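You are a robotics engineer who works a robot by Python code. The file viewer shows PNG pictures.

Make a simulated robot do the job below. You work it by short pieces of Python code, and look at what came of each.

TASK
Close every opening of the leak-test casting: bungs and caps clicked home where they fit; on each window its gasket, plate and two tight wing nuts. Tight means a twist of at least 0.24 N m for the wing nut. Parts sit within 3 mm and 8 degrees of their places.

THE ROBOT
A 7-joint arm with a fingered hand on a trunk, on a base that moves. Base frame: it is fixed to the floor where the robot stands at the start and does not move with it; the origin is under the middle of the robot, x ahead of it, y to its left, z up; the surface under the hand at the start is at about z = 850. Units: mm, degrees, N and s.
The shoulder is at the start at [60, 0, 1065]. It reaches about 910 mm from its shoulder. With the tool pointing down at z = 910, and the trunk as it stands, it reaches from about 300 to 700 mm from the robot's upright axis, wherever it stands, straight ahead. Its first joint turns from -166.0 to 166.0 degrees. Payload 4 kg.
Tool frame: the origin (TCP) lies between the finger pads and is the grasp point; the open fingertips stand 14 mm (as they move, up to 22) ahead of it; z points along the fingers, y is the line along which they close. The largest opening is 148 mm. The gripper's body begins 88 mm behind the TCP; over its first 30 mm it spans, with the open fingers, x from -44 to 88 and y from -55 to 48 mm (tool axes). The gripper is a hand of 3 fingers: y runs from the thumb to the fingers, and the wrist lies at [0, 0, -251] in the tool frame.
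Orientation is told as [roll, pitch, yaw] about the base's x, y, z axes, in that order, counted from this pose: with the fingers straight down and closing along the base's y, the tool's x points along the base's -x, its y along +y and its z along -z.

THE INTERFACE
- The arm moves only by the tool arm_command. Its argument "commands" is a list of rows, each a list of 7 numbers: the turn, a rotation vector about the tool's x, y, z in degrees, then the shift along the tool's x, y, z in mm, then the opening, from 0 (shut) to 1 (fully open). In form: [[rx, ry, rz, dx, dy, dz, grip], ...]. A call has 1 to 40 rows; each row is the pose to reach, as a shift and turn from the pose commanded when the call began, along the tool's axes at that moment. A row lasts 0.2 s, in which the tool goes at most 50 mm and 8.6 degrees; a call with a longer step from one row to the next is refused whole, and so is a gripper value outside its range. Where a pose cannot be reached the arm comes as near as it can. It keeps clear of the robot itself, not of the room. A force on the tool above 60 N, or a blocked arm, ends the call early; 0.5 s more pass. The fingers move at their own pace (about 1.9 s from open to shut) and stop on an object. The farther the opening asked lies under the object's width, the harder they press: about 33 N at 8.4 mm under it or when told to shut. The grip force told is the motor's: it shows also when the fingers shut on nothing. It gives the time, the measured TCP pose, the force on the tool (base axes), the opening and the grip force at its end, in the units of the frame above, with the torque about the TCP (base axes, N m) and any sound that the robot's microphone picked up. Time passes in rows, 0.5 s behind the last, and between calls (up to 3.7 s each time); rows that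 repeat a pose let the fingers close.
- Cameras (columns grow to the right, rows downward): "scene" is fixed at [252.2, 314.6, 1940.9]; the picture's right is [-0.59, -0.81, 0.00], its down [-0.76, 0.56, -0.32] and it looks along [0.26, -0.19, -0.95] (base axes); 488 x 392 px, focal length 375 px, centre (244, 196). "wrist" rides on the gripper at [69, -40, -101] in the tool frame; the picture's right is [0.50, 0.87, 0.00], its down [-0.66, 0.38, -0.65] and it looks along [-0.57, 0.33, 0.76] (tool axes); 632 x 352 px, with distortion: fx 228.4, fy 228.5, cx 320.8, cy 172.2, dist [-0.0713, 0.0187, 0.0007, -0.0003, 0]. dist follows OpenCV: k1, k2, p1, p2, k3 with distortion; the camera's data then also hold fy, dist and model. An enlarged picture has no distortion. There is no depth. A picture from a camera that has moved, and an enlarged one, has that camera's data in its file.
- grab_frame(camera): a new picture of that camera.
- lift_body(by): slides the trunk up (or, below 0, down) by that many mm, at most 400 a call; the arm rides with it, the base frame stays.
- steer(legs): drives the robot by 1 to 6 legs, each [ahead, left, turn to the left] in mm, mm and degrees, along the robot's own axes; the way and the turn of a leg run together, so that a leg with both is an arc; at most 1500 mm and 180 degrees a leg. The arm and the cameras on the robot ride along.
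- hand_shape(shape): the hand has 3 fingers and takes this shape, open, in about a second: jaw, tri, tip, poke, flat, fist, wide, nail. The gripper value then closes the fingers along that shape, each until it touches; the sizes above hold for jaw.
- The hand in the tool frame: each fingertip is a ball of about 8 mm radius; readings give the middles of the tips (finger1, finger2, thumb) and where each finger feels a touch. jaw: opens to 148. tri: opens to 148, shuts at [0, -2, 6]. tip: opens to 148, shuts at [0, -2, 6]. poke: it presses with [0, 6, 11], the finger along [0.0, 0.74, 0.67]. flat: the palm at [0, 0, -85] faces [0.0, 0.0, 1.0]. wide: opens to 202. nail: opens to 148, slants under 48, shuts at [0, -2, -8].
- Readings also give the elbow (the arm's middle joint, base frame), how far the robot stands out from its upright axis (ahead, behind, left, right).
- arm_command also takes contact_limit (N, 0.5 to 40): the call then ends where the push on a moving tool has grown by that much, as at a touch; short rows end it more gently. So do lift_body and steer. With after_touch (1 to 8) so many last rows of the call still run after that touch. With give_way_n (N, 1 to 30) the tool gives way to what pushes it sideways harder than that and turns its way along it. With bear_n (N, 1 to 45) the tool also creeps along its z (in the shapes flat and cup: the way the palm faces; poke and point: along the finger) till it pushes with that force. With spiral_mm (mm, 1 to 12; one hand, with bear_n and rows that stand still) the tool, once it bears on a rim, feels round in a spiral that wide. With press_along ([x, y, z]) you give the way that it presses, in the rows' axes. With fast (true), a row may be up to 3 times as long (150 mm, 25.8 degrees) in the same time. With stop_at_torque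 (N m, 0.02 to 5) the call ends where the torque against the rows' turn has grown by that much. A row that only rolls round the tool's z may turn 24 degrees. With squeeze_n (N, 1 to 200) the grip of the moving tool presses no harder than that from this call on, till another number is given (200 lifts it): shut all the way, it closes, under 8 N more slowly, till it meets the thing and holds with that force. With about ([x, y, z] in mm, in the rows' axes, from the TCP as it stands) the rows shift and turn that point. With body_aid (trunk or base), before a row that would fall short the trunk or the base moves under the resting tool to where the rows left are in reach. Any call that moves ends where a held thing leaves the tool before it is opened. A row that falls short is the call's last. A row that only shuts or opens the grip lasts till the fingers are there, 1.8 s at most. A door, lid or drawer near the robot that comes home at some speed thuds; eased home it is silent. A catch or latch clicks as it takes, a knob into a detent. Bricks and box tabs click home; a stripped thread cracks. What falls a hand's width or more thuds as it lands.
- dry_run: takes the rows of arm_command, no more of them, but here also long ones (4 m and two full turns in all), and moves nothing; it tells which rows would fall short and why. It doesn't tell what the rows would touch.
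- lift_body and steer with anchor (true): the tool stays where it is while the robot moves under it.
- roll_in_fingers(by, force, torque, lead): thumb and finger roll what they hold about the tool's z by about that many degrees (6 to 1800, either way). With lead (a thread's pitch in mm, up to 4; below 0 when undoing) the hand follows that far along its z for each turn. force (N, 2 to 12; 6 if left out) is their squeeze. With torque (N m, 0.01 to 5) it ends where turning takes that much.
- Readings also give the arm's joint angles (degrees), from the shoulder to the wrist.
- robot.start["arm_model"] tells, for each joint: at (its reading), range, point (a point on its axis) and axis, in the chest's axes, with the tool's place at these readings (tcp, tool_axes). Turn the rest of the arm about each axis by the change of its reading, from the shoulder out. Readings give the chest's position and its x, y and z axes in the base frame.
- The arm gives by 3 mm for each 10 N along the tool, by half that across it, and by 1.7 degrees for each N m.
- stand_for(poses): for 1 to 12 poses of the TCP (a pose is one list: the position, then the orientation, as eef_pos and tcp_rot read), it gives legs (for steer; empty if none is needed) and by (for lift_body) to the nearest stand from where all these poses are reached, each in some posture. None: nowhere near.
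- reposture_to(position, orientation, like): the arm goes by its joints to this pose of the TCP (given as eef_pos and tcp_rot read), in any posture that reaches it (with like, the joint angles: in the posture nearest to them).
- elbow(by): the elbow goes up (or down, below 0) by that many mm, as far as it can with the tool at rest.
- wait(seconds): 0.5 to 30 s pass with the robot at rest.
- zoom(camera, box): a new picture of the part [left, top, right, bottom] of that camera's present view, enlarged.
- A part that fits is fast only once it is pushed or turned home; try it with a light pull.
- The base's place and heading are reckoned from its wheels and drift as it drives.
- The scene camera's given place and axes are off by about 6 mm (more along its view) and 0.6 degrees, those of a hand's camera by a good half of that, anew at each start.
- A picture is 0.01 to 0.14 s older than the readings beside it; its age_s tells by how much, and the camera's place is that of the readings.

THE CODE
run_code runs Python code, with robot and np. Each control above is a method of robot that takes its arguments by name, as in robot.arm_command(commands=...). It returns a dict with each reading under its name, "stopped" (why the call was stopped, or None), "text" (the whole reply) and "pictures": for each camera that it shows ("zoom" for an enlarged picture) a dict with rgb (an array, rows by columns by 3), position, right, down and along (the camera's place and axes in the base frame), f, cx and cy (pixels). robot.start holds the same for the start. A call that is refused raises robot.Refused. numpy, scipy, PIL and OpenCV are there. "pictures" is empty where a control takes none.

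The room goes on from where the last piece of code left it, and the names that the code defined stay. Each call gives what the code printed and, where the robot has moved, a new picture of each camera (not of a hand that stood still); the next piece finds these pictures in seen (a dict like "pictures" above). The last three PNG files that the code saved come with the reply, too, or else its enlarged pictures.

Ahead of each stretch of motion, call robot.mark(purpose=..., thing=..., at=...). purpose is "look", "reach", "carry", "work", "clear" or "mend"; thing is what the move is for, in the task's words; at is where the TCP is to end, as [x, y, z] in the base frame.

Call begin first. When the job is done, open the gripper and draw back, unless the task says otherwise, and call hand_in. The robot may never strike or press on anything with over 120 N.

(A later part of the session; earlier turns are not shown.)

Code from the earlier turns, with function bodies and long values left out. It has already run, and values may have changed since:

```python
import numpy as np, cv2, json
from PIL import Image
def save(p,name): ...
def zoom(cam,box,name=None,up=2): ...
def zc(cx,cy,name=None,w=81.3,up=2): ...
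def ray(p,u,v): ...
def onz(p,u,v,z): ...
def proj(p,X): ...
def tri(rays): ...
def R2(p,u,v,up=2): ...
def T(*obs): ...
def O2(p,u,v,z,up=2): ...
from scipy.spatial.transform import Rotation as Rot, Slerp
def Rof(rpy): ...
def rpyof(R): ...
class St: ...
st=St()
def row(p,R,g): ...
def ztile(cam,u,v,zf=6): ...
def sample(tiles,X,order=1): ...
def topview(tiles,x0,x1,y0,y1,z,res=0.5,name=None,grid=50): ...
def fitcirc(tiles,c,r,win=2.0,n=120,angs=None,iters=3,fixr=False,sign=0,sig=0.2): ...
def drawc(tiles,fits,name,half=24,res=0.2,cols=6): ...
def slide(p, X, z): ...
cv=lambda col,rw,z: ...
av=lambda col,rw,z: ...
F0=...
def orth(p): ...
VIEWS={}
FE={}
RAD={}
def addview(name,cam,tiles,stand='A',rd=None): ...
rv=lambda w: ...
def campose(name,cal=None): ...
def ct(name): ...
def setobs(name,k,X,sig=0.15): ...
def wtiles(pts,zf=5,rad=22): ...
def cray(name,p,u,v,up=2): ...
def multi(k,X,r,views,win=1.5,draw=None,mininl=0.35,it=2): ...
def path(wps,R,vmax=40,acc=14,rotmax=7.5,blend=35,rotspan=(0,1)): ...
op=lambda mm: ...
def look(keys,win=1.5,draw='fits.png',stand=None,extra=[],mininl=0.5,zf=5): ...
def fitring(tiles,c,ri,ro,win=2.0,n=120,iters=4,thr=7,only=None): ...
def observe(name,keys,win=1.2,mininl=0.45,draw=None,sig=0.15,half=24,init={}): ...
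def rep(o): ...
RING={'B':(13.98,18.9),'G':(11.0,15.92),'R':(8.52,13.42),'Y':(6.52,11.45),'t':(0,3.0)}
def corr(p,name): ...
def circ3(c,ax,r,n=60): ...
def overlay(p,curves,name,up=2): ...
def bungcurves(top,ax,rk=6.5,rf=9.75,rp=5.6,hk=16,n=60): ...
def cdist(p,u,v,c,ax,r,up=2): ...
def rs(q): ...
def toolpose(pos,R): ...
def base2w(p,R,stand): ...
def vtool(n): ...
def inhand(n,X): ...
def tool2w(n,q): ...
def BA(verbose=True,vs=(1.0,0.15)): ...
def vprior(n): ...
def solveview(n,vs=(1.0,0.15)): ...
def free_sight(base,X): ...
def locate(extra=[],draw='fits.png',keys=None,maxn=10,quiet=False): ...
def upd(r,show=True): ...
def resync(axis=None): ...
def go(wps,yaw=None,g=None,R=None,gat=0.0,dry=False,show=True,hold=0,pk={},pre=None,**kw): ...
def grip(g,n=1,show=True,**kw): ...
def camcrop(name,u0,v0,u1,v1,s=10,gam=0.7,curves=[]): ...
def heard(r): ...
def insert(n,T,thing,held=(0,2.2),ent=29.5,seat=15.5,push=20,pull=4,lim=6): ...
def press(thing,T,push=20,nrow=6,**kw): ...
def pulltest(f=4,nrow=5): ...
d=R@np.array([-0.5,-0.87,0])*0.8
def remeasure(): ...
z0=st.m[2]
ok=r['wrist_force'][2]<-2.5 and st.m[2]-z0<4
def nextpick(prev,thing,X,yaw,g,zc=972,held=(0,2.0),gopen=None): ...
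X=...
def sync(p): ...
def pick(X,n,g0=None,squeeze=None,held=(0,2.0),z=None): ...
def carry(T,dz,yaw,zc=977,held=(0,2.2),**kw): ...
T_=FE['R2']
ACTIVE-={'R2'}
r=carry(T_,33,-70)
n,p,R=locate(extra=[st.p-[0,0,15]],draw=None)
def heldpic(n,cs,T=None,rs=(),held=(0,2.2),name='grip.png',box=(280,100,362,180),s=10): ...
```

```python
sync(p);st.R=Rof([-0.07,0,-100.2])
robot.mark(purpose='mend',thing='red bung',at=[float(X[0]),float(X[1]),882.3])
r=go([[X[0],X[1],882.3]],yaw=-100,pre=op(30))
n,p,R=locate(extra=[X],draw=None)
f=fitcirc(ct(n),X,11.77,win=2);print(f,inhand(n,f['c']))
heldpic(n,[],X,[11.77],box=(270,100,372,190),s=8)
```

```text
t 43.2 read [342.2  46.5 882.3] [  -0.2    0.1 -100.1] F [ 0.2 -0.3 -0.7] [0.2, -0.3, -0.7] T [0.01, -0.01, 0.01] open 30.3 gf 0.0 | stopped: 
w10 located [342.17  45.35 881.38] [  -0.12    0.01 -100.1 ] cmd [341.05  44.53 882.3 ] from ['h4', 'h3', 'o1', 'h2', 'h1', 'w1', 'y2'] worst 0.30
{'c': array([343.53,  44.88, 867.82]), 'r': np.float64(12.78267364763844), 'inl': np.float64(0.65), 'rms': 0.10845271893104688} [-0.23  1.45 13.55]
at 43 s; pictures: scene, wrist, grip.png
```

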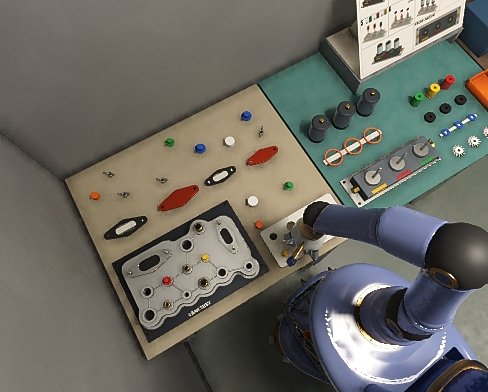

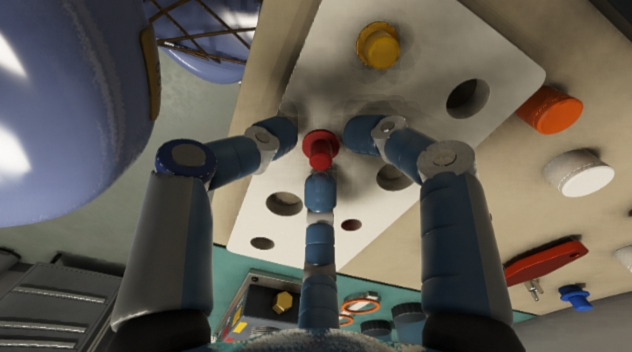

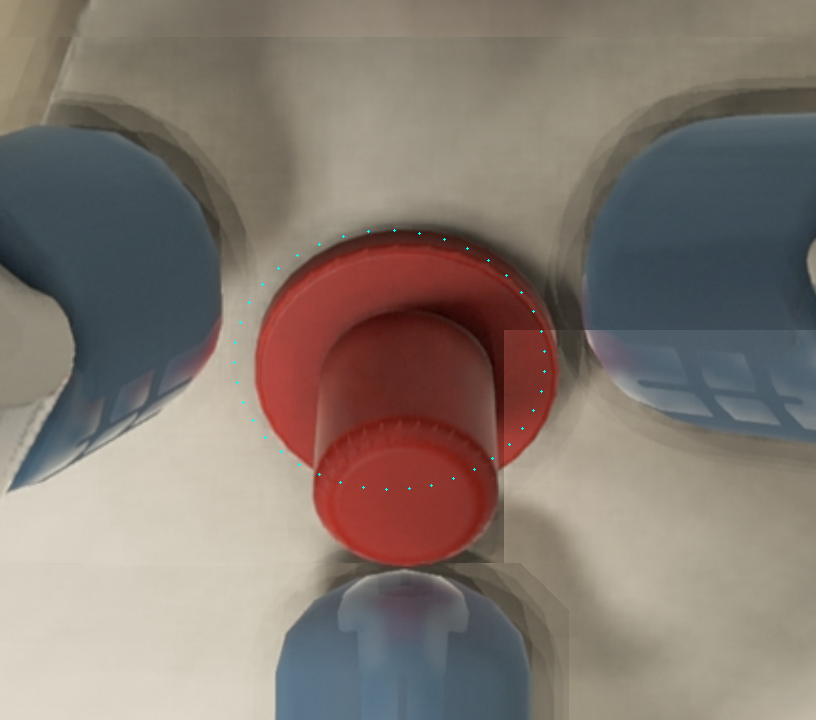

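```python
def goodgrip(r,lo,hi):
    t=r.get('touch');ok=t is not None and all(x is not None for x in t) and lo<=r['opening']<=hi and r['gripper_force']>3
    print('grip ok' if ok else 'GRIP BAD',r['fingertips']);return ok
st.p=(st.p+p)/2
r=grip(0)
if goodgrip(r,6,13):
    robot.mark(purpose='carry',thing='red bung',at=[float(T_[0]),float(T_[1]),float(T_[2]+16)])
    r=carry(T_,33,-70,hold=1)
    n,p,R=locate(extra=[st.p-[0,0,15]],draw=None)
    print('bore in hand',inhand(n,T_))
    heldpic(n,[(-2,5.4),(14,11.7)],T_,[8.5])
```

```text
t 44.9 read [342.   46.6 882.2] [  -0.1    0.1 -100.1] F [-0.03 -0.06  0.39] [0.2, -0.3, 0.2] T [0.02, 0.02, -0.02] open 10.5 gf 27.3 | stopped: 
    {'touch': [[6.5, 3.1, 6.1], [-7.6, 2.3, 5.4], [-0.4, -5.2, 4.5]]}
grip ok [[9.9, 5.9, 5.0], [-10.3, 5.0, 5.0], [-0.4, -9.9, 4.1]]
t 47.6 read [375.4 211.5 932.7] [  0.3   0.  -70.1] F [0.  0.5 0.1] [0.0, 0.5, 0.1] T [0.01, 0.0, -0.02] open 10.8 gf 33.0 | stopped: 
    {'touch': [[5.7, 3.4, 6.0], [-6.2, 3.6, 4.9], [0.2, -4.8, 4.4]]}
w11 located [376.   212.4  932.15] [  0.3   -0.06 -70.06] cmd [374.25 211.21 933.57] from ['G2', 'tD', 'h4', 'B2', 'o1', 'h2', 'h1'] worst 0.46
bore in hand [-0.48 -0.02 31.59]
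at 48 s; pictures: scene, wrist, grip.png
```

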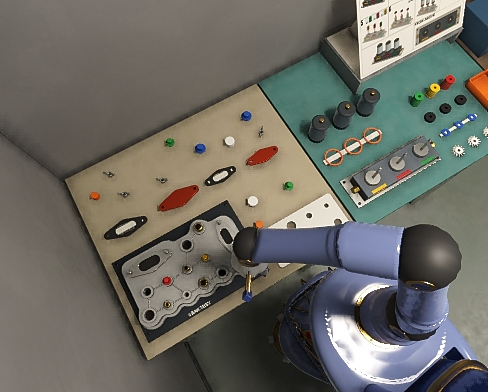

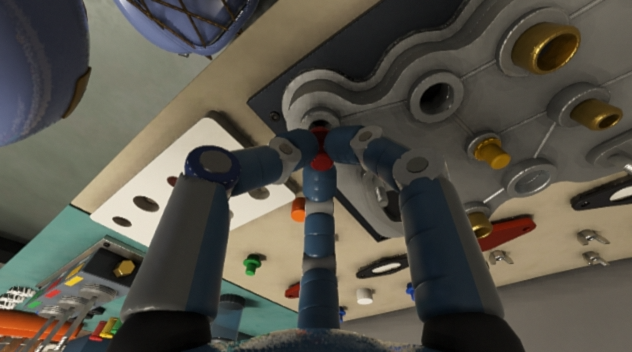

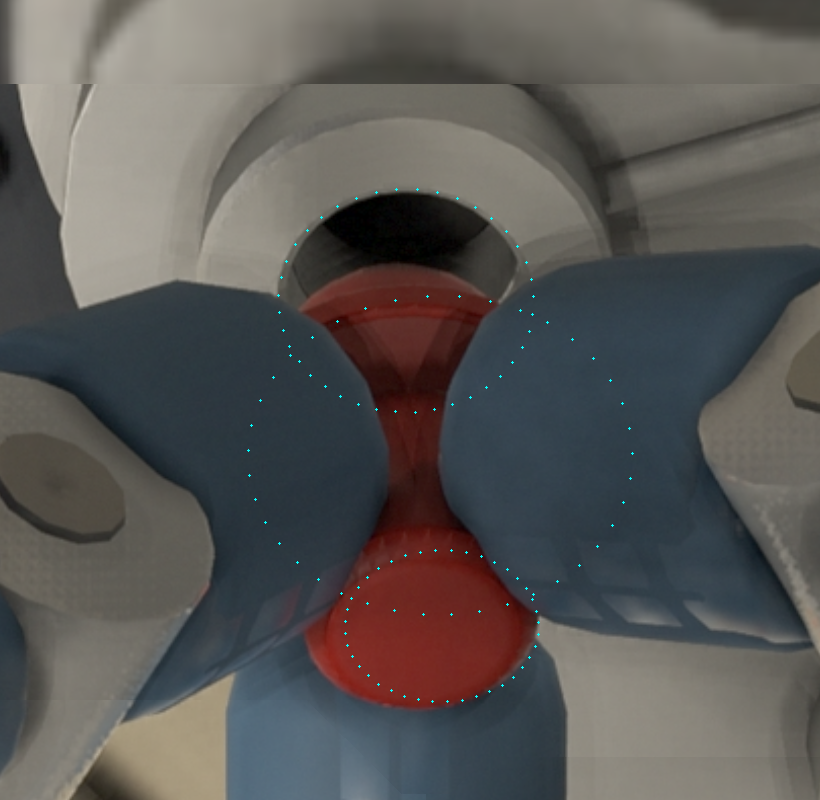

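```python
def home(thing,T,push=20,sp=3,seat=15.5):
    robot.mark(purpose='work',thing=thing,at=[float(T[0]),float(T[1]),float(T[2]+seat)])
    r=upd(robot.arm_command(commands=[[0,0,0,0,0,0,float(st.g)]]*4,bear_n=push,spiral_mm=sp));remeasure()
    print('over the rim',round(st.p[2]-T[2],1));return r
def holds(f=4):
    z0=st.m[2];r=pulltest(f);return r['wrist_force'][2]<-2.3 and st.m[2]-z0<4
r=home('red bung',T_)
if heard(r) and holds():
    X=FE['y2'].copy();ACTIVE-={'y2'}
    r=nextpick('red bung','yellow bung',X+[0,0,14.5],-70,op(32),held=(0,0.3),zc=965)
    n,p,R=locate(extra=[X],draw=None);print('bung in hand',inhand(n,X))
    heldpic(n,[],X,[9.77],box=(270,100,372,190),s=6)
```

```text
t 52.2 read [376.1 211.2 914.5] [  0.3   0.  -70.1] F [ 0.79 -0.83  4.96] [-1.8, -2.6, 1.4] T [0.02, -0.02, 0.06] open 11.3 gf 33.0 | stopped: stopped in row 4: it sank and bears again, or is held from two sides; the commanded pose is now the measured o
    {'touch': [[6.5, 3.5, 5.4], [-6.2, 3.0, 4.8], [-0.3, -5.9, 3.7]], 'the tool went since the first touch': [0.1, -0.2, -7.0], 'heard': 'snap'}
over the rim 13.4
t 53.4 read [376.1 211.1 914.8] [  0.3   0.  -70.1] F [-0.43 -1.02 -3.9 ] [-0.2, -0.4, -5.7] T [0.03, -0.07, 0.04] open 11.2 gf 33.2 | stopped: 
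    {'touch': [[6.0, 4.3, 5.6], [-5.8, 3.0, 5.7], [-0.1, -6.4, 4.9]]}
pull: rose 0.3 force -5.7
t 57.0 read [348.1 108.3 883.3] [ -0.    0.1 -70.1] F [ 0.1 -0.8 -0.7] [0.1, -0.8, -0.7] T [0.0, 0.01, -0.01] open 32.1 gf 0.0 | stopped: 
w12 located [348.63 107.58 883.58] [  0.07   0.04 -70.08] cmd [347.08 106.12 882.32] from ['h4', 'h3', 'o1', 'w1'] worst 0.24
bung in hand [-0.85 -1.68 15.76]
at 57 s; pictures: scene, wrist, grip.png
```

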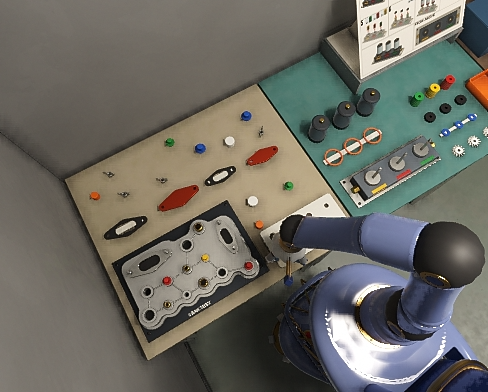

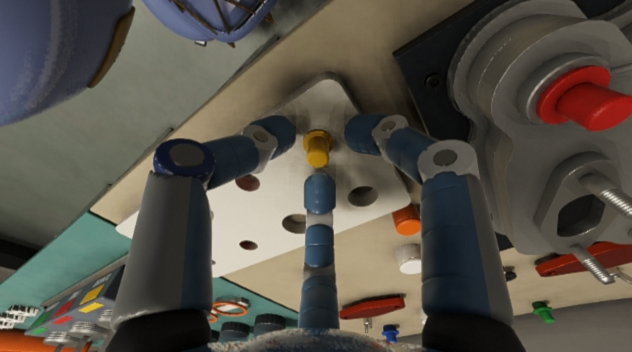

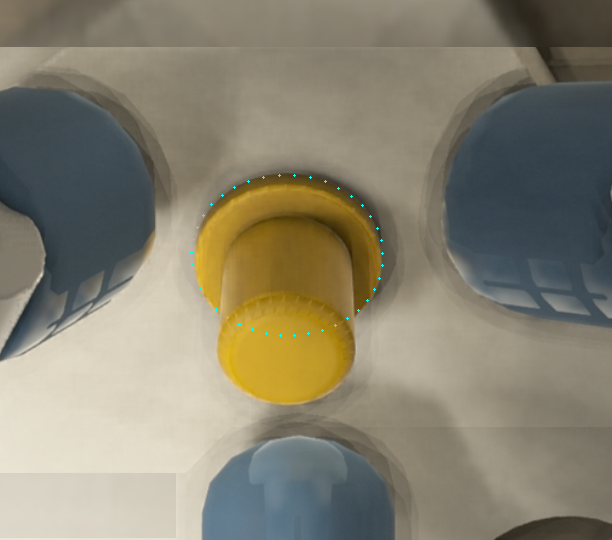

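```python
def pick(X,n,g0=None,squeeze=None,held=(0,0.3),z=None,gain=0.55,dead=1.3):
    p,R=vtool(n)
    d=np.array(X)-(p+R@np.array([held[0],held[1],0]));d[2]=0 if z is None else z-p[2]
    d=d*gain if np.linalg.norm(d)>dead else d*0
    st.p=st.p+0.45*(p-st.p)
    rows=([row(st.p+d,st.R,st.g if g0 is None else g0)] if d.any() else [])+[row(st.p+d,st.R,0)]
    kw={} if squeeze is None else dict(squeeze_n=squeeze)
    r=robot.arm_command(commands=rows,**kw);st.p=st.p+d;st.g=0
    return upd(r)
r=pick(X,n,op(28),z=X[2]+14.5)
T_=FE['Y1'];ACTIVE-={'Y1'}
if goodgrip(r,6,13):
    robot.mark(purpose='carry',thing='yellow bung',at=[float(T_[0]),float(T_[1]),float(T_[2]+16)])
    r=carry(T_,33,-45,held=(-0.3,1.3))
    n,p,R=locate(extra=[st.p-[0,0,15]],draw=None)
    print('bore in hand',inhand(n,T_))
    heldpic(n,[(-2,5.4),(14,9.7)],T_,[6.5],held=(-0.3,1.3))
```

```text
t 58.9 read [347.3 106.9 883.2] [  0.1   0.1 -70.1] F [ 0.2 -0.3 -0.6] [0.2, -0.3, -0.6] T [-0.01, 0.01, 0.02] open 9.1 gf 32.6 | stopped: 
    {'touch': [[5.4, 4.6, 4.8], [-7.8, 4.8, 4.9], [-2.0, -4.7, 5.8]]}
grip ok [[8.7, 5.0, 5.1], [-11.2, 7.7, 4.9], [0.0, -8.8, 4.6]]
t 62.0 read [409.6 392.6 938.2] [  0.1   0.1 -45.1] F [0.6 0.  0. ] [0.6, 0.0, 0.0] T [-0.01, -0.01, -0.02] open 8.9 gf 32.9 | stopped: 
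    {'touch': [[4.6, 3.9, 4.6], [-7.8, 4.6, 5.7], [-0.8, -4.0, 4.4]]}
w13 located [411.01 391.61 937.94] [  0.13   0.05 -45.12] cmd [411.75 390.46 937.4 ] from ['B1', 'G2', 'tD', 'B2', 'h4', 'o1', 'h3', 'w1'] worst 0.22
bore in hand [-1.66  0.93 33.55]
at 62 s; pictures: scene, wrist, grip.png
```

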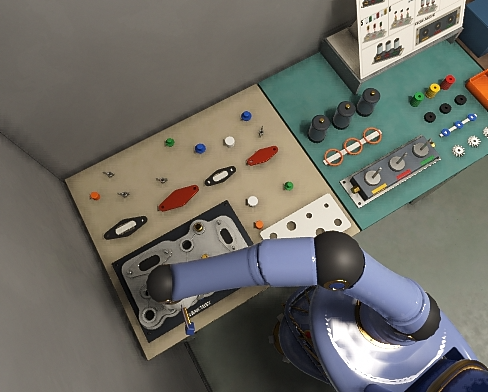

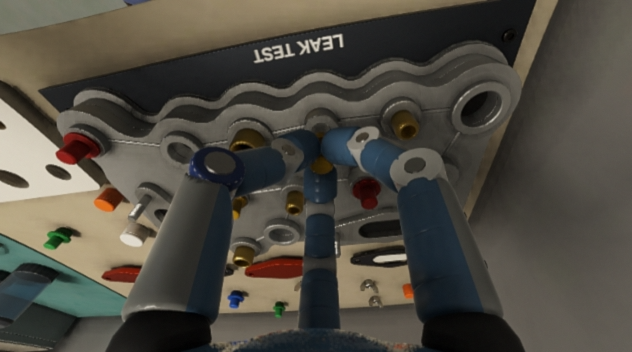

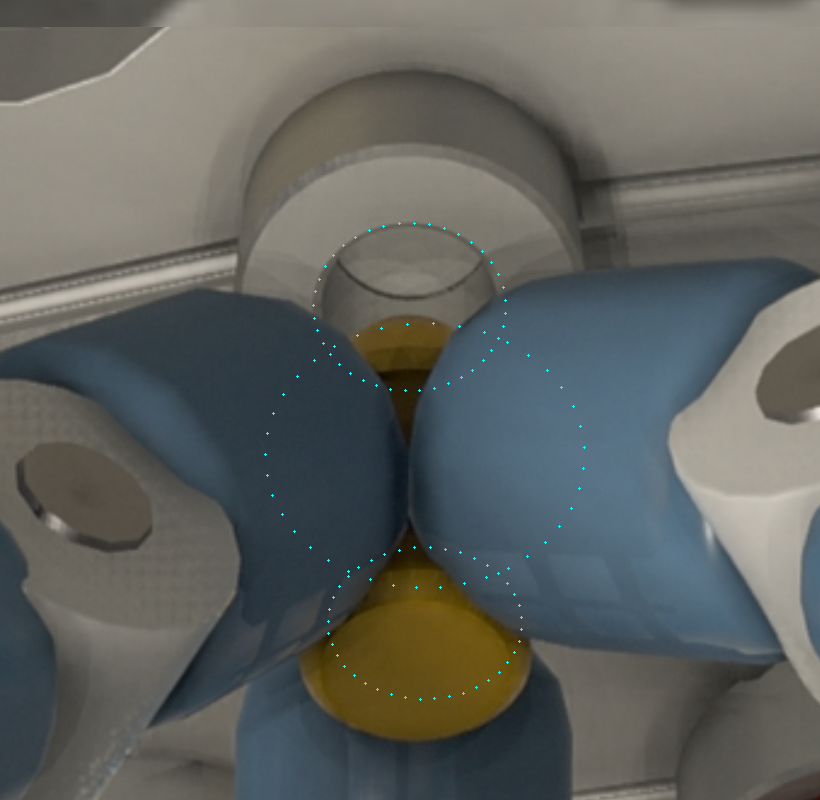

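```python
def nudge(dt,dz=2.0):
    d=st.R@np.array([dt[0],dt[1],dz]);r=robot.arm_command(commands=[row(st.p+d,st.R,st.g)]);st.p=st.p+d;return upd(r,False)
nudge([1.1,-1.0],2.5)
r=home('yellow bung',T_)
if heard(r) and holds():
    X=FE['g1'].copy();ACTIVE-={'g1'};print(X)
    r=nextpick('yellow bung','green bung',X+[0,0,14.5],-75,op(36),held=(0,0.3),zc=972,gopen=op(32))
    n,p,R=locate(extra=[X],draw=None);print('bung in hand',inhand(n,X))
    heldpic(n,[],X,[14.05],box=(270,100,372,190),s=6)
```

```text
t 66.5 read [409.9 391.9 918.3] [  0.9  -1.4 -45.2] F [0.98 0.06 6.63] [-1.6, 0.7, 1.8] T [-0.01, -0.07, -0.03] open 10.4 gf 32.7 | stopped: stopped in row 4: it sank and bears again, or is held from two sides; the commanded pose is now the measured o
    {'touch': [[4.2, 2.7, 4.0], [-9.5, 3.9, 5.0], [-0.7, -5.1, 4.4]], 'the tool went since the first touch': [-0.2, 0.9, -7.5], 'heard': 'snap'}
over the rim 13.6
t 67.8 read [410.  392.1 918.7] [  0.7  -1.3 -45.2] F [-1.8  -2.07 -3.89] [-1.7, -2.9, -3.5] T [-0.04, 0.02, -0.01] open 10.3 gf 33.0 | stopped: 
    {'touch': [[4.7, 3.7, 3.9], [-7.8, 3.8, 4.6], [-1.2, -4.5, 3.7]]}
pull: rose 0.4 force -3.5
[503.48 -34.1  865.85]
t 73.2 read [504.3 -33.7 881.2] [ -0.2   0.2 -75. ] F [ 0.5  0.1 -0.1] [0.5, 0.1, -0.1] T [-0.03, 0.0, -0.01] open 38.1 gf 0.0 | stopped: 
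w14 located [504.89 -34.15 880.39] [ -0.25   0.12 -74.93] cmd [503.19 -34.17 880.35] from ['w1'] worst 0.05
bung in hand [ 0.39 -1.28 14.55]
at 73 s; pictures: scene, wrist, grip.png
```

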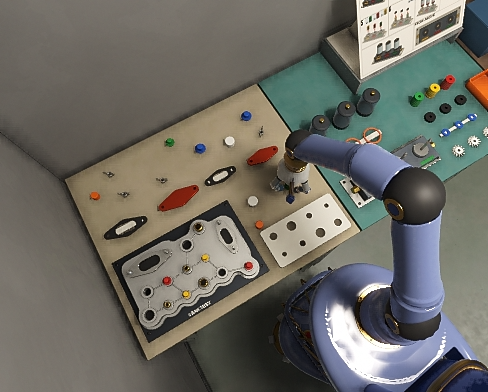

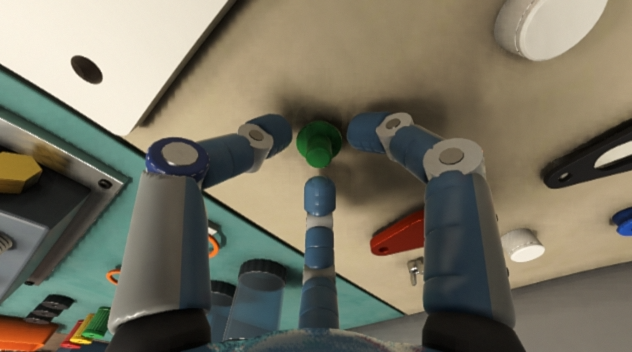

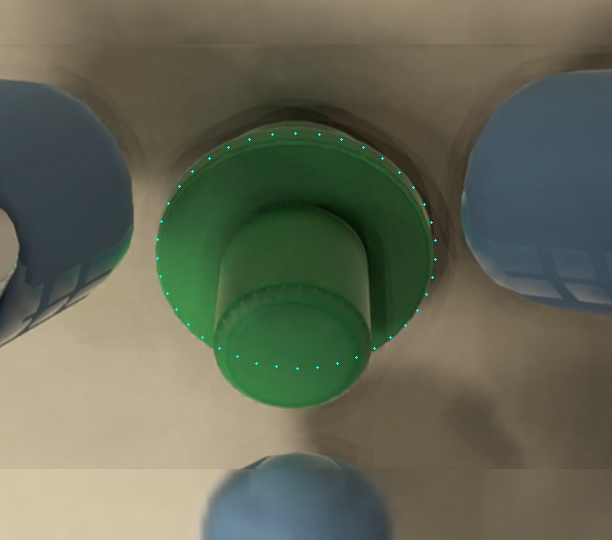

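```python
r=pick(X,n,op(32),z=X[2]+16)
T_=FE['G2'];ACTIVE-={'G2'}
if goodgrip(r,6,15):
    robot.mark(purpose='carry',thing='green bung',at=[float(T_[0]),float(T_[1]),float(T_[2]+16)])
    r=carry(T_,34,-50,held=(-0.3,1.3))
    n,p,R=locate(extra=[st.p-[0,0,15]],draw=None)
    print('bore in hand',inhand(n,T_))
    heldpic(n,[(-2,6),(14.5,14)],T_,[11],held=(-0.3,1.3))
```

```text
t 75.3 read [504.4 -33.7 881.3] [ -0.2   0.2 -75. ] F [-0.2 -0.1  0.2] [-0.2, -0.1, 0.2] T [0.01, -0.01, -0.02] open 10.3 gf 33.4 | stopped: 
    {'touch': [[8.1, 5.3, 5.3], [-3.8, 2.9, 5.3], [0.8, -6.9, 4.2]]}
grip ok [[10.7, 7.1, 6.0], [-8.0, 4.9, 4.8], [0.2, -11.4, 4.9]]
t 78.6 read [405.2 282.6 935.4] [ -0.4   0.  -50. ] F [-1.  -0.6 -0.4] [-1.0, -0.6, -0.4] T [-0.02, 0.0, -0.01] open 10.5 gf 22.9 | stopped: 
    {'touch': [[8.4, 3.3, 4.5], [-4.2, 3.1, 4.2], [1.3, -6.9, 5.0]]}
w15 located [406.45 282.13 934.26] [ -0.4   -0.12 -49.96] cmd [404.38 280.73 934.64] from ['tD', 'G1', 'h4', 'h3', 'B2'] worst 0.12
bore in hand [ 0.03 -0.95 33.63]
at 79 s; pictures: scene, wrist, grip.png
```

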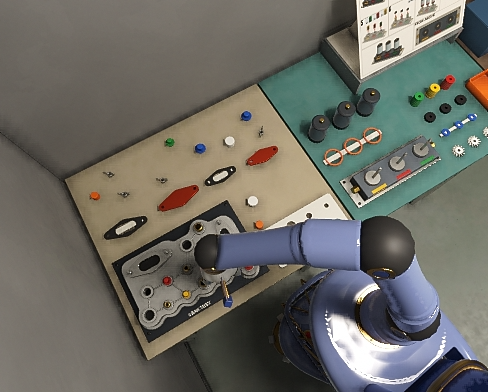

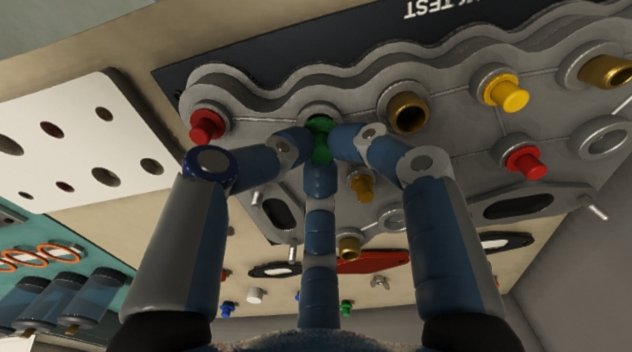

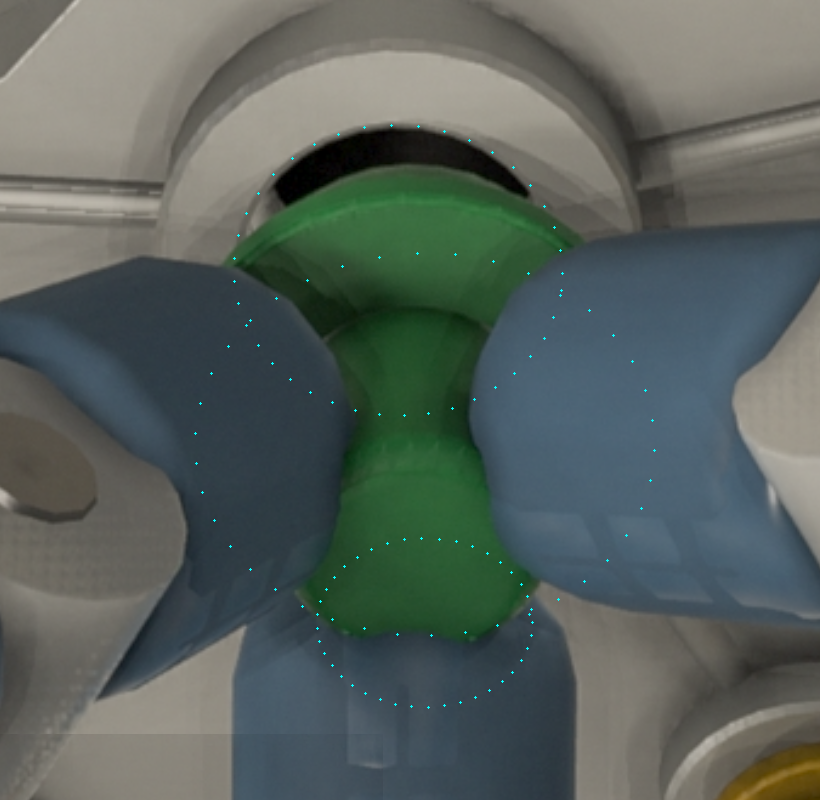

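```python
r=home('green bung',T_)
if heard(r): print(holds())
n,p,R=locate(extra=[st.p-[0,0,15]],draw=None)
heldpic(n,[],T_+[0,0,2.5],[14])
```

```text
t 84.0 read [408.1 280.9 917.4] [ -0.3   0.3 -49.9] F [ 0.46 -0.49  5.67] [-0.9, -1.5, 3.2] T [0.0, 0.02, 0.02] open 11.7 gf 32.4 | stopped: stopped in row 4: it sank and bears again, or is held from two sides; the commanded pose is now the measured o
    {'touch': [[9.3, 3.8, 5.5], [-2.8, 1.7, 4.9], [1.9, -8.2, 3.8]], 'the tool went since the first touch': [2.7, -1.9, -11.3], 'heard': 'snap'}
over the rim 15.8
t 85.2 read [408.1 280.8 917.9] [ -0.3   0.2 -49.9] F [-0.64 -0.89 -3.75] [-0.3, -0.9, -3.3] T [0.0, 0.0, -0.01] open 11.5 gf 32.8 | stopped: 
    {'touch': [[9.0, 3.7, 4.5], [-3.4, 1.9, 5.3], [1.0, -8.0, 5.0]]}
pull: rose 0.5 force -3.3
True
w16 located [408.89 280.19 916.56] [ -0.36   0.12 -49.9 ] cmd [408.95 280.62 918.73] from ['tD', 'h4', 'h3'] worst 0.05
at 85 s; pictures: scene, wrist, grip.png
```

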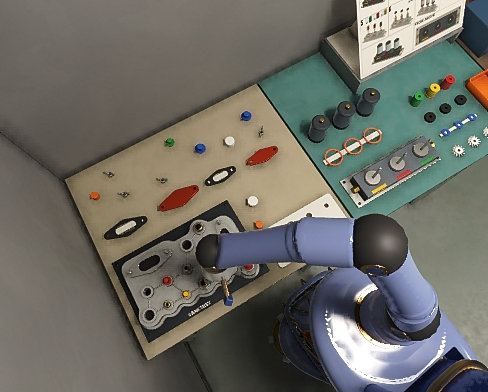

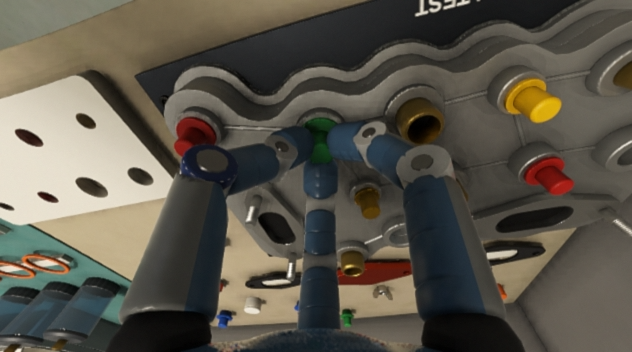

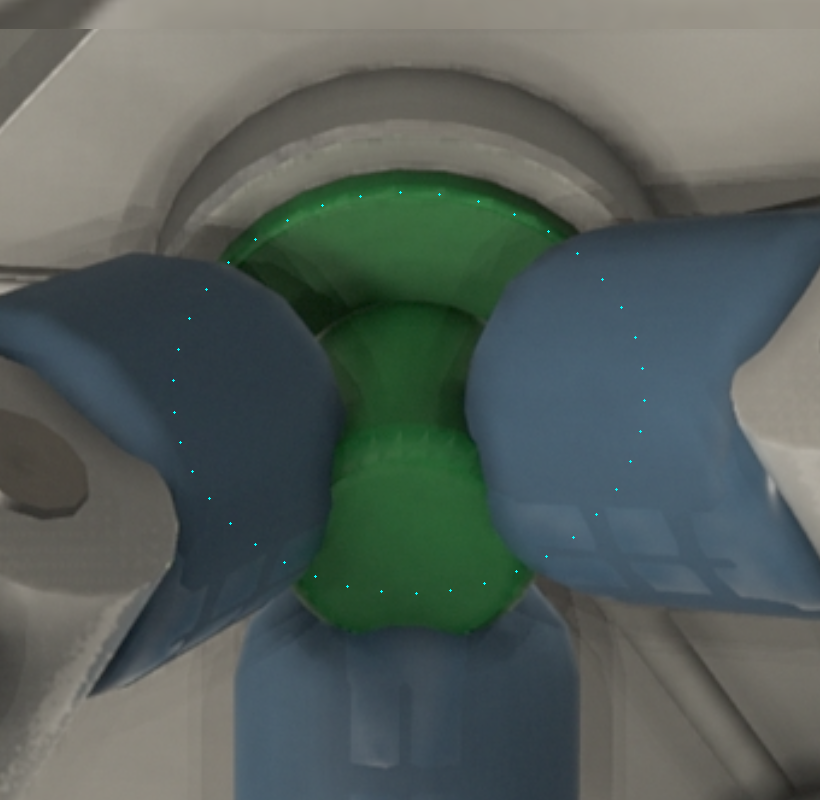

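```python
sg=BA()
s0c=ct('s0')[0]
def from_s0raw(X,z):
    d=VIEWS['s0']['R'].T@(np.array(X)-VIEWS['s0']['pos']);pos,R=campose('s0');d=R@d;return pos+d*(z-pos[2])/d[2]
SP={k:from_s0raw(F0[k][0],918) for k in('S1','S2','L1','L2')}
def addtiles(n,pts,zf=5):
    raw=lambda X:VIEWS[n]['pos']+VIEWS[n]['R']@(campose(n)[1].T@(np.array(X)-campose(n)[0]))
    VIEWS[n]['tiles']=wtiles([raw(X) for X in pts],zf)[:-1]+VIEWS[n]['tiles']
addtiles(n,list(SP.values()))
def grid(views,pts,name,half=22,res=0.2):
    N=int(2*half/res);rows=[]
    for vn in views:
        ims=[]
        for k,X in pts.items():
            im=topview(ct(vn),X[0]-half,X[0]+half,X[1]-half,X[1]+half,X[2],res,grid=0)[:N,:N].copy()
            cv2.drawMarker(im,(N//2,N//2),(0,255,255),0,8,1);cv2.putText(im,vn+' '+k,(3,14),0,0.45,(0,255,255),1);ims.append(im)
        rows.append(np.hstack(ims))
    Image.fromarray(np.vstack(rows)).save(name)
print(SP)
grid(['s0',n,'w3','w6','w11'],SP,'sp.png')
```

```text
scene [ 2.44 -1.38 -5.36 -0.09 -0.48  0.07] mount [ 0.96  1.79  0.88 -0.26 -0.24 -0.15] +- [0.46 1.73 1.99 0.09 0.07 0.07] base {}
  w15 5 rms 0.02 worst G1 0.03 [-0.77  0.75  1.01  0.03  0.03  0.  ]
  w16 3 rms 0.02 worst tD 0.04 [-1.04 -0.37  0.7   0.07  0.01  0.05]
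{'S1': array([420.17, 445.66, 918.  ]), 'S2': array([470.21, 353.81, 918.  ]), 'L1': array([546.75, 263.5 , 918.  ]), 'L2': array([410.34, 337.01, 918.  ])}
at 85 s; pictures: sp.png
```

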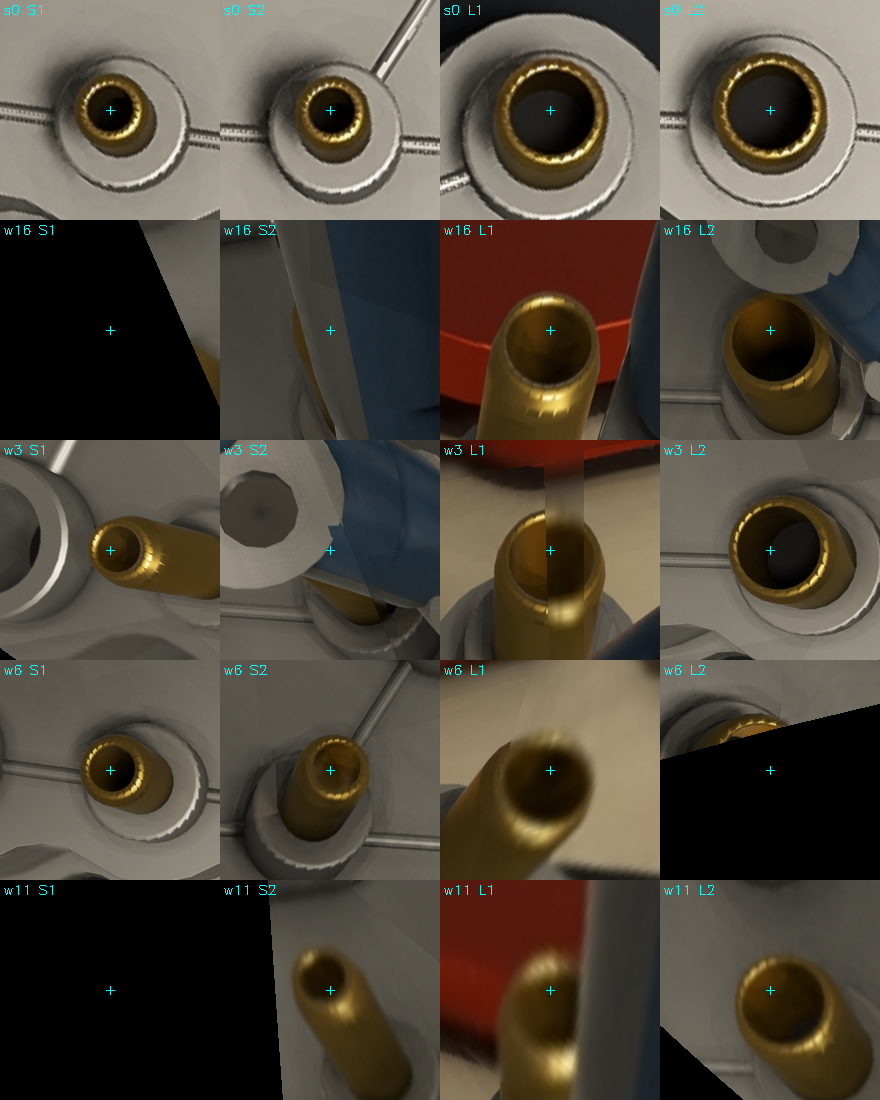

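```python
def gridtri(X,obs,half=22,res=0.2):
    rays=[]
    for vn,(c,r_) in obs.items():
        Q=np.array(X)+[half-r_*res,half-c*res,0];o=campose(vn)[0];d=Q-o;rays.append((o,d/np.linalg.norm(d)))
    return tri(rays)
M={'S1':{'s0':(110,109),'w3':(118,108),'w6':(111,109)},'S2':{'s0':(110,109),'w6':(116,103),'w11':(101,96)},'L1':{'s0':(111,110),'w16':(108,125),'w3':(108,118)},'L2':{'s0':(110,109),'w16':(113,123),'w3':(119,108),'w11':(123,122)}}
for k in M:
    X,e=gridtri(SP[k],M[k]);print(k,X,np.round(e,2));FE[k]=X;RAD[k]=4.4 if k[0]=='S' else 8.4
    for vn in M[k]:
        f=fitcirc(ct(vn),X,RAD[k],win=0.8,sign=1);print('   ',vn,f['c']-X,round(f['r'],2),round(f['inl'],2))
grid(['s0',n,'w3','w6'],{k:FE[k] for k in M},'sp.png')
print({k:FE[k] for k in ('w1','o1','tD','Y2','R1','R2','Y1','G2','G1','B1','B2','h1')})
```

```text
S1 [420.72 445.92 916.57] [0.14 0.22 0.15]
    s0 [-0.15 -0.25  0.  ] 4.92 0.7
    w3 [0.04 0.1  0.  ] 4.58 0.88
    w6 [0.08 0.   0.  ] 4.66 0.87
S2 [469.88 353.62 920.55] [0.09 0.26 0.21]
    s0 [-0.55 -0.38  0.  ] 4.94 0.74
    w6 [-0.33 -0.27  0.  ] 4.68 0.78
    w11 [-0.89 -0.4   0.  ] 4.42 0.69
L1 [547.22 263.35 916.33] [0.13 0.18 0.31]
    s0 [-0.66 -0.46  0.  ] 8.94 0.73
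    w16 [ 0.56 -0.25  0.  ] 8.58 0.75
    w3 [-0.28 -0.38  0.  ] 8.56 0.72
L2 [411.4  337.34 913.27] [0.25 0.51 0.24 0.25]
    s0 [ 0.04 -0.24  0.  ] 8.95 0.78
    w16 [0.42 0.39 0.  ] 8.67 0.88
    w3 [0.31 0.03 0.  ] 8.66 0.86
    w11 [ 0.05 -0.11  0.  ] 8.54 0.79
{'w1': array([528.87,  85.03, 872.2 ]), 'o1': array([459.45, 112.37, 872.34]), 'tD': array([439.64, 217.79, 926.55]), 'Y2': array([465.66, 295.54, 898.71]), 'R1': array([473.72, 413.33, 906.73]), 'R2': array([376.7 , 212.16, 900.55]), 'Y1': array([413.17, 391.36, 904.64]), 'G2': array([405.95, 281.55, 900.45]), 'G1': array([481.8 , 472.79, 904.79]), 'B1': array([428.32, 500.36, 898.87]), 'B2': array([526.23, 317.51, 902.62]), 'h1': array([328.8 , -78.74, 866.25])}
at 85 s; pictures: sp.png
```

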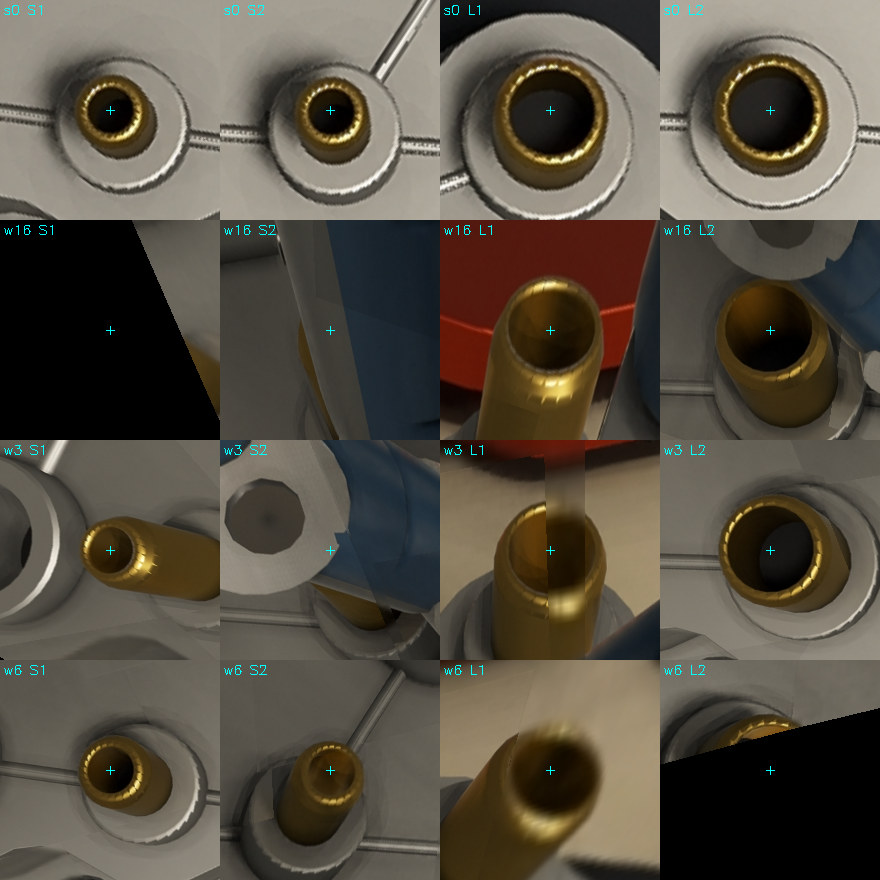

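```python
RAD.update(S1=4.7,S2=4.7,L1=8.7,L2=8.7)
_ob=observe
def observe(name,keys,win=1.2,mininl=0.45,draw=None,sig=0.15,half=24,init={}):
    tl=ct(name);out={}
    for k in keys:
        X=init.get(k,FE[k]);uv=proj(tl[-1],X)[0]
        if VIEWS[name]['cam']=='wrist' and not(-10<uv[0]<642 and -10<uv[1]<362 and (X-tl[-1]['position'])@tl[-1]['along']>10): continue
        s=sig
        if k[0] in RING and len(k)==2: f=fitring(tl,X,*RING[k[0]]);r0=RING[k[0]][1]
        elif k[0] in 'SL': f=fitcirc(tl,X,RAD[k],win=min(win,1.5),sign=1);r0=RAD[k];s=sig*1.6
        else: f=fitcirc(tl,X,RAD[k],win=win);r0=RAD[k]
        if f is None: continue
        good=f['inl']>=mininl and abs(f['r']-r0)<0.45
        out[k+('' if good else ' X')+' %.2f'%f['inl']]=f
        if good: setobs(name,k,f['c'],s*(1 if f['inl']>0.75 else 2))
        else: VIEWS[name]['obs'].pop(k,None)
    if draw and out: drawc(tl,out,draw,half=half,cols=5)
    return out
for k in M:
    for vn in M[k]: observe(vn,[k],win=0.8,mininl=0.6)
sg=BA();print({k:FE[k] for k in M})
ACTIVE|={'S1','S2','L1','L2'}
X=FE['w1'].copy();ACTIVE-={'w1'}
st.p[:2]=(st.p[:2]+p[:2])/2
r=nextpick('green bung','white cap',[X[0],X[1],869.5],-65,op(46),held=(0,0.3),zc=965,gopen=op(32))
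n,p,R=locate(extra=[X],draw=None)
f=fitcirc(ct(n),X,15.1,win=2);print(f,'cap in hand',inhand(n,f['c']),inhand(n,X))
heldpic(n,[],X,[15.1],box=(260,100,382,200),s=6)
```

```text
scene [ 2.4  -1.49 -5.16 -0.09 -0.48  0.07] mount [ 0.98  1.82  0.89 -0.25 -0.24 -0.16] +- [0.45 1.7  1.96 0.08 0.07 0.07] base {}
  w15 5 rms 0.02 worst B2 0.02 [-0.79  0.75  1.02  0.04  0.03  0.01]
  w16 5 rms 0.07 worst L2 0.12 [-0.83 -0.54  0.46  0.04  0.02  0.03]
{'S1': array([420.7 , 445.82, 916.78]), 'S2': array([469.49, 353.39, 920.49]), 'L1': array([546.48, 263.04, 916.75]), 'L2': array([411.52, 337.22, 913.59])}
t 89.4 read [530.8  86.1 867.5] [  0.2  -0.3 -64.7] F [ 0.1 -0.7  0.1] [0.1, -0.7, 0.1] T [0.0, -0.03, -0.01] open 45.3 gf 0.1 | stopped: 
w17 located [531.13  85.3  867.37] [  0.24  -0.33 -64.78] cmd [528.63  84.93 869.5 ] from [] worst 0.00
{'c': array([529.61,  84.53, 872.19]), 'r': np.float64(15.132575329257353), 'inl': np.float64(0.8166666666666667), 'rms': 0.044136524592283385} cap in hand [-0.07 -1.69 -4.83] [ 0.7  -2.1  -4.83]
at 89 s; pictures: scene, wrist, grip.png
```

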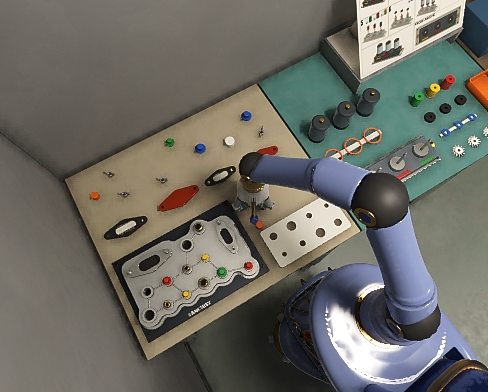

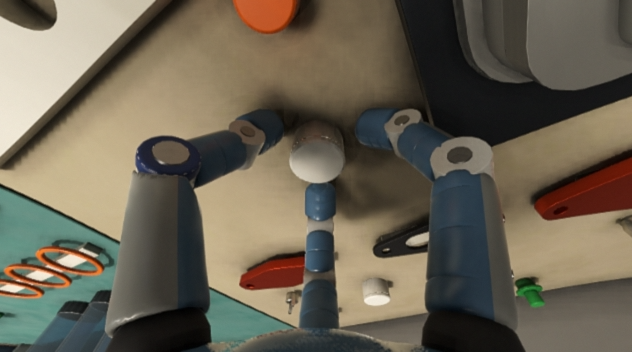

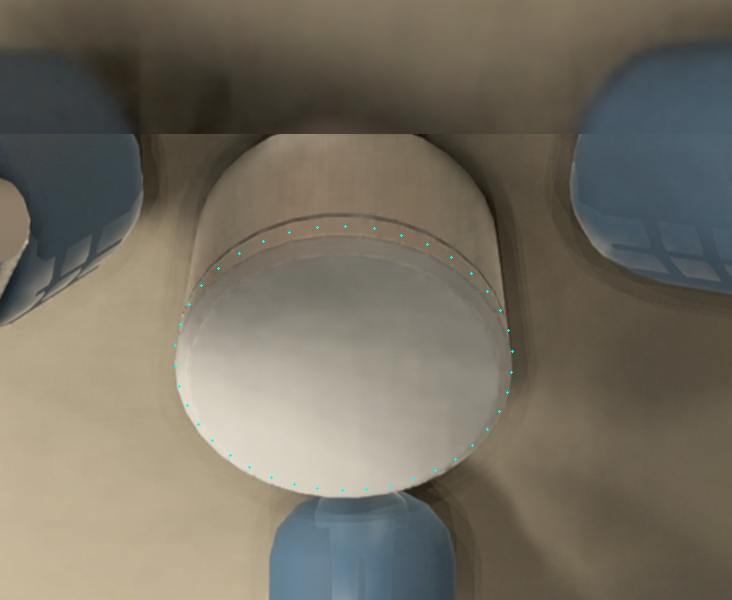

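```python
st.p=st.p+0.5*(p-st.p)
r=grip(0)
T_=FE['L2'];ACTIVE-={'L2'}
if goodgrip(r,23,33):
    robot.mark(purpose='carry',thing='white cap',at=[float(T_[0]),float(T_[1]),float(T_[2])])
    r=carry(T_,23,-40,held=(0,0),zc=968)
    n,p,R=locate(extra=[st.p-[0,0,5],st.p-[0,0,25]],draw=None)
    print('spigot in hand',inhand(n,T_))
    f=fitcirc(ct(n),tool2w(n,[0,0,-4.8]),15.1,win=2.5);print(f,inhand(n,f['c']))
    heldpic(n,[(-4.8,15.1),(17.5,15.1)],T_,[8.7,11],held=(0,0),box=(270,95,372,195),s=8)
```

```text
t 90.7 read [531.   86.2 868. ] [  0.3  -0.3 -64.7] F [ 0.05 -0.02 -0.2 ] [0.7, -0.2, 0.4] T [0.02, -0.03, -0.01] open 25.3 gf 22.9 | stopped: 
    {'touch': [[11.9, 7.0, 4.6], [-12.8, 8.1, 4.9], [-0.2, -13.4, 4.9]]}
grip ok [[16.6, 8.5, 4.6], [-16.6, 9.9, 5.5], [-0.2, -18.9, 5.1]]
t 93.8 read [411.6 336.  935.6] [ -0.1   0.1 -40. ] F [-0.4 -0.5  0.3] [-0.4, -0.5, 0.3] T [-0.02, -0.01, 0.0] open 26.0 gf 23.3 | stopped: 
    {'touch': [[13.2, 8.1, 5.0], [-12.7, 9.8, 4.6], [0.6, -13.5, 4.6]]}
w18 located [411.87 336.41 935.43] [  0.02  -0.03 -39.93] cmd [411.52 337.22 936.59] from ['S1', 'B1', 'G1', 'L1', 'h4', 'o1', 'h3', 'S2'] worst 0.21
spigot in hand [ 0.8   0.39 21.84]
{'c': array([413.64, 336.85, 940.23]), 'r': np.float64(15.284530850936543), 'inl': np.float64(0.925), 'rms': 0.10856577215919463} [-1.08  1.48 -4.8 ]
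at 94 s; pictures: scene, wrist, grip.png
```

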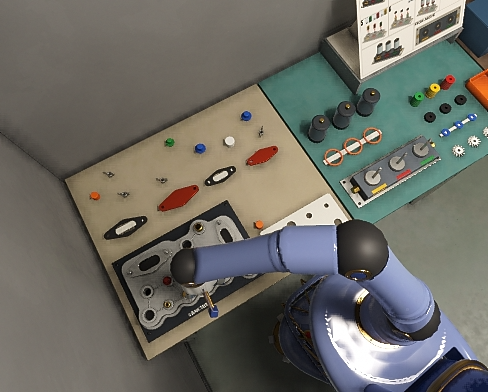

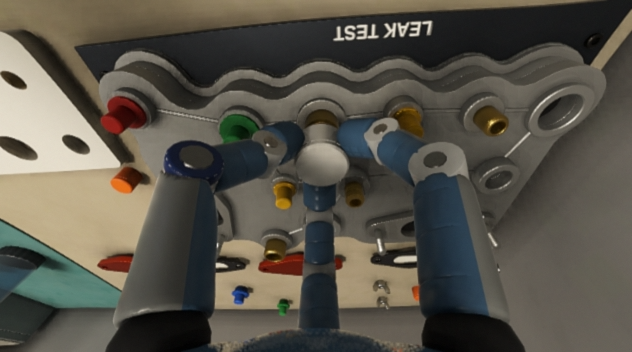

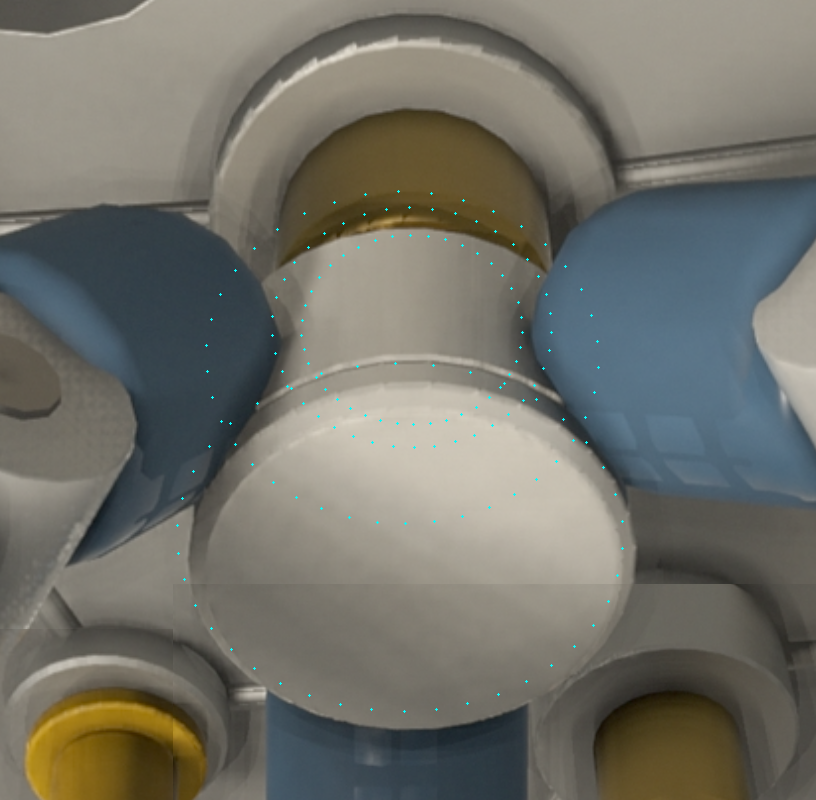

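```python
r=home('white cap',T_,seat=0)
if heard(r): print(holds())
n,p,R=locate(extra=[st.p-[0,0,5],st.p-[0,0,25]],draw=None)
heldpic(n,[],T_,[],box=(270,95,372,195),s=8)
```

```text
t 99.5 read [409.6 336.8 909.7] [  1.3   0.3 -39.9] F [-1.39 -0.62  4.59] [-2.1, -1.8, 2.9] T [0.0, -0.01, -0.01] open 26.6 gf 33.0 | stopped: stopped in row 4: it sank and bears again, or is held from two sides; the commanded pose is now the measured o
    {'touch': [[13.0, 7.3, 5.0], [-13.1, 8.4, 4.9], [0.4, -13.6, 3.8]], 'the tool went since the first touch': [-0.5, -0.2, -1.2], 'heard': 'snap'}
over the rim -3.6
t 100.6 read [409.5 336.8 910. ] [  1.1   0.3 -39.9] F [-2.21  0.   -3.97] [-1.5, -1.0, -2.5] T [-0.01, 0.0, 0.02] open 26.3 gf 33.0 | stopped: 
    {'touch': [[12.8, 6.4, 5.9], [-12.8, 7.2, 5.3], [0.3, -12.7, 4.3]]}
pull: rose 0.3 force -2.5
True
w19 located [411.07 336.54 910.71] [  1.28   0.29 -39.91] cmd [410.94 336.42 910.62] from ['S1', 'B1', 'G1', 'L1', 'h4', 'o1', 'S2'] worst 0.19
at 101 s; pictures: scene, wrist, grip.png
```

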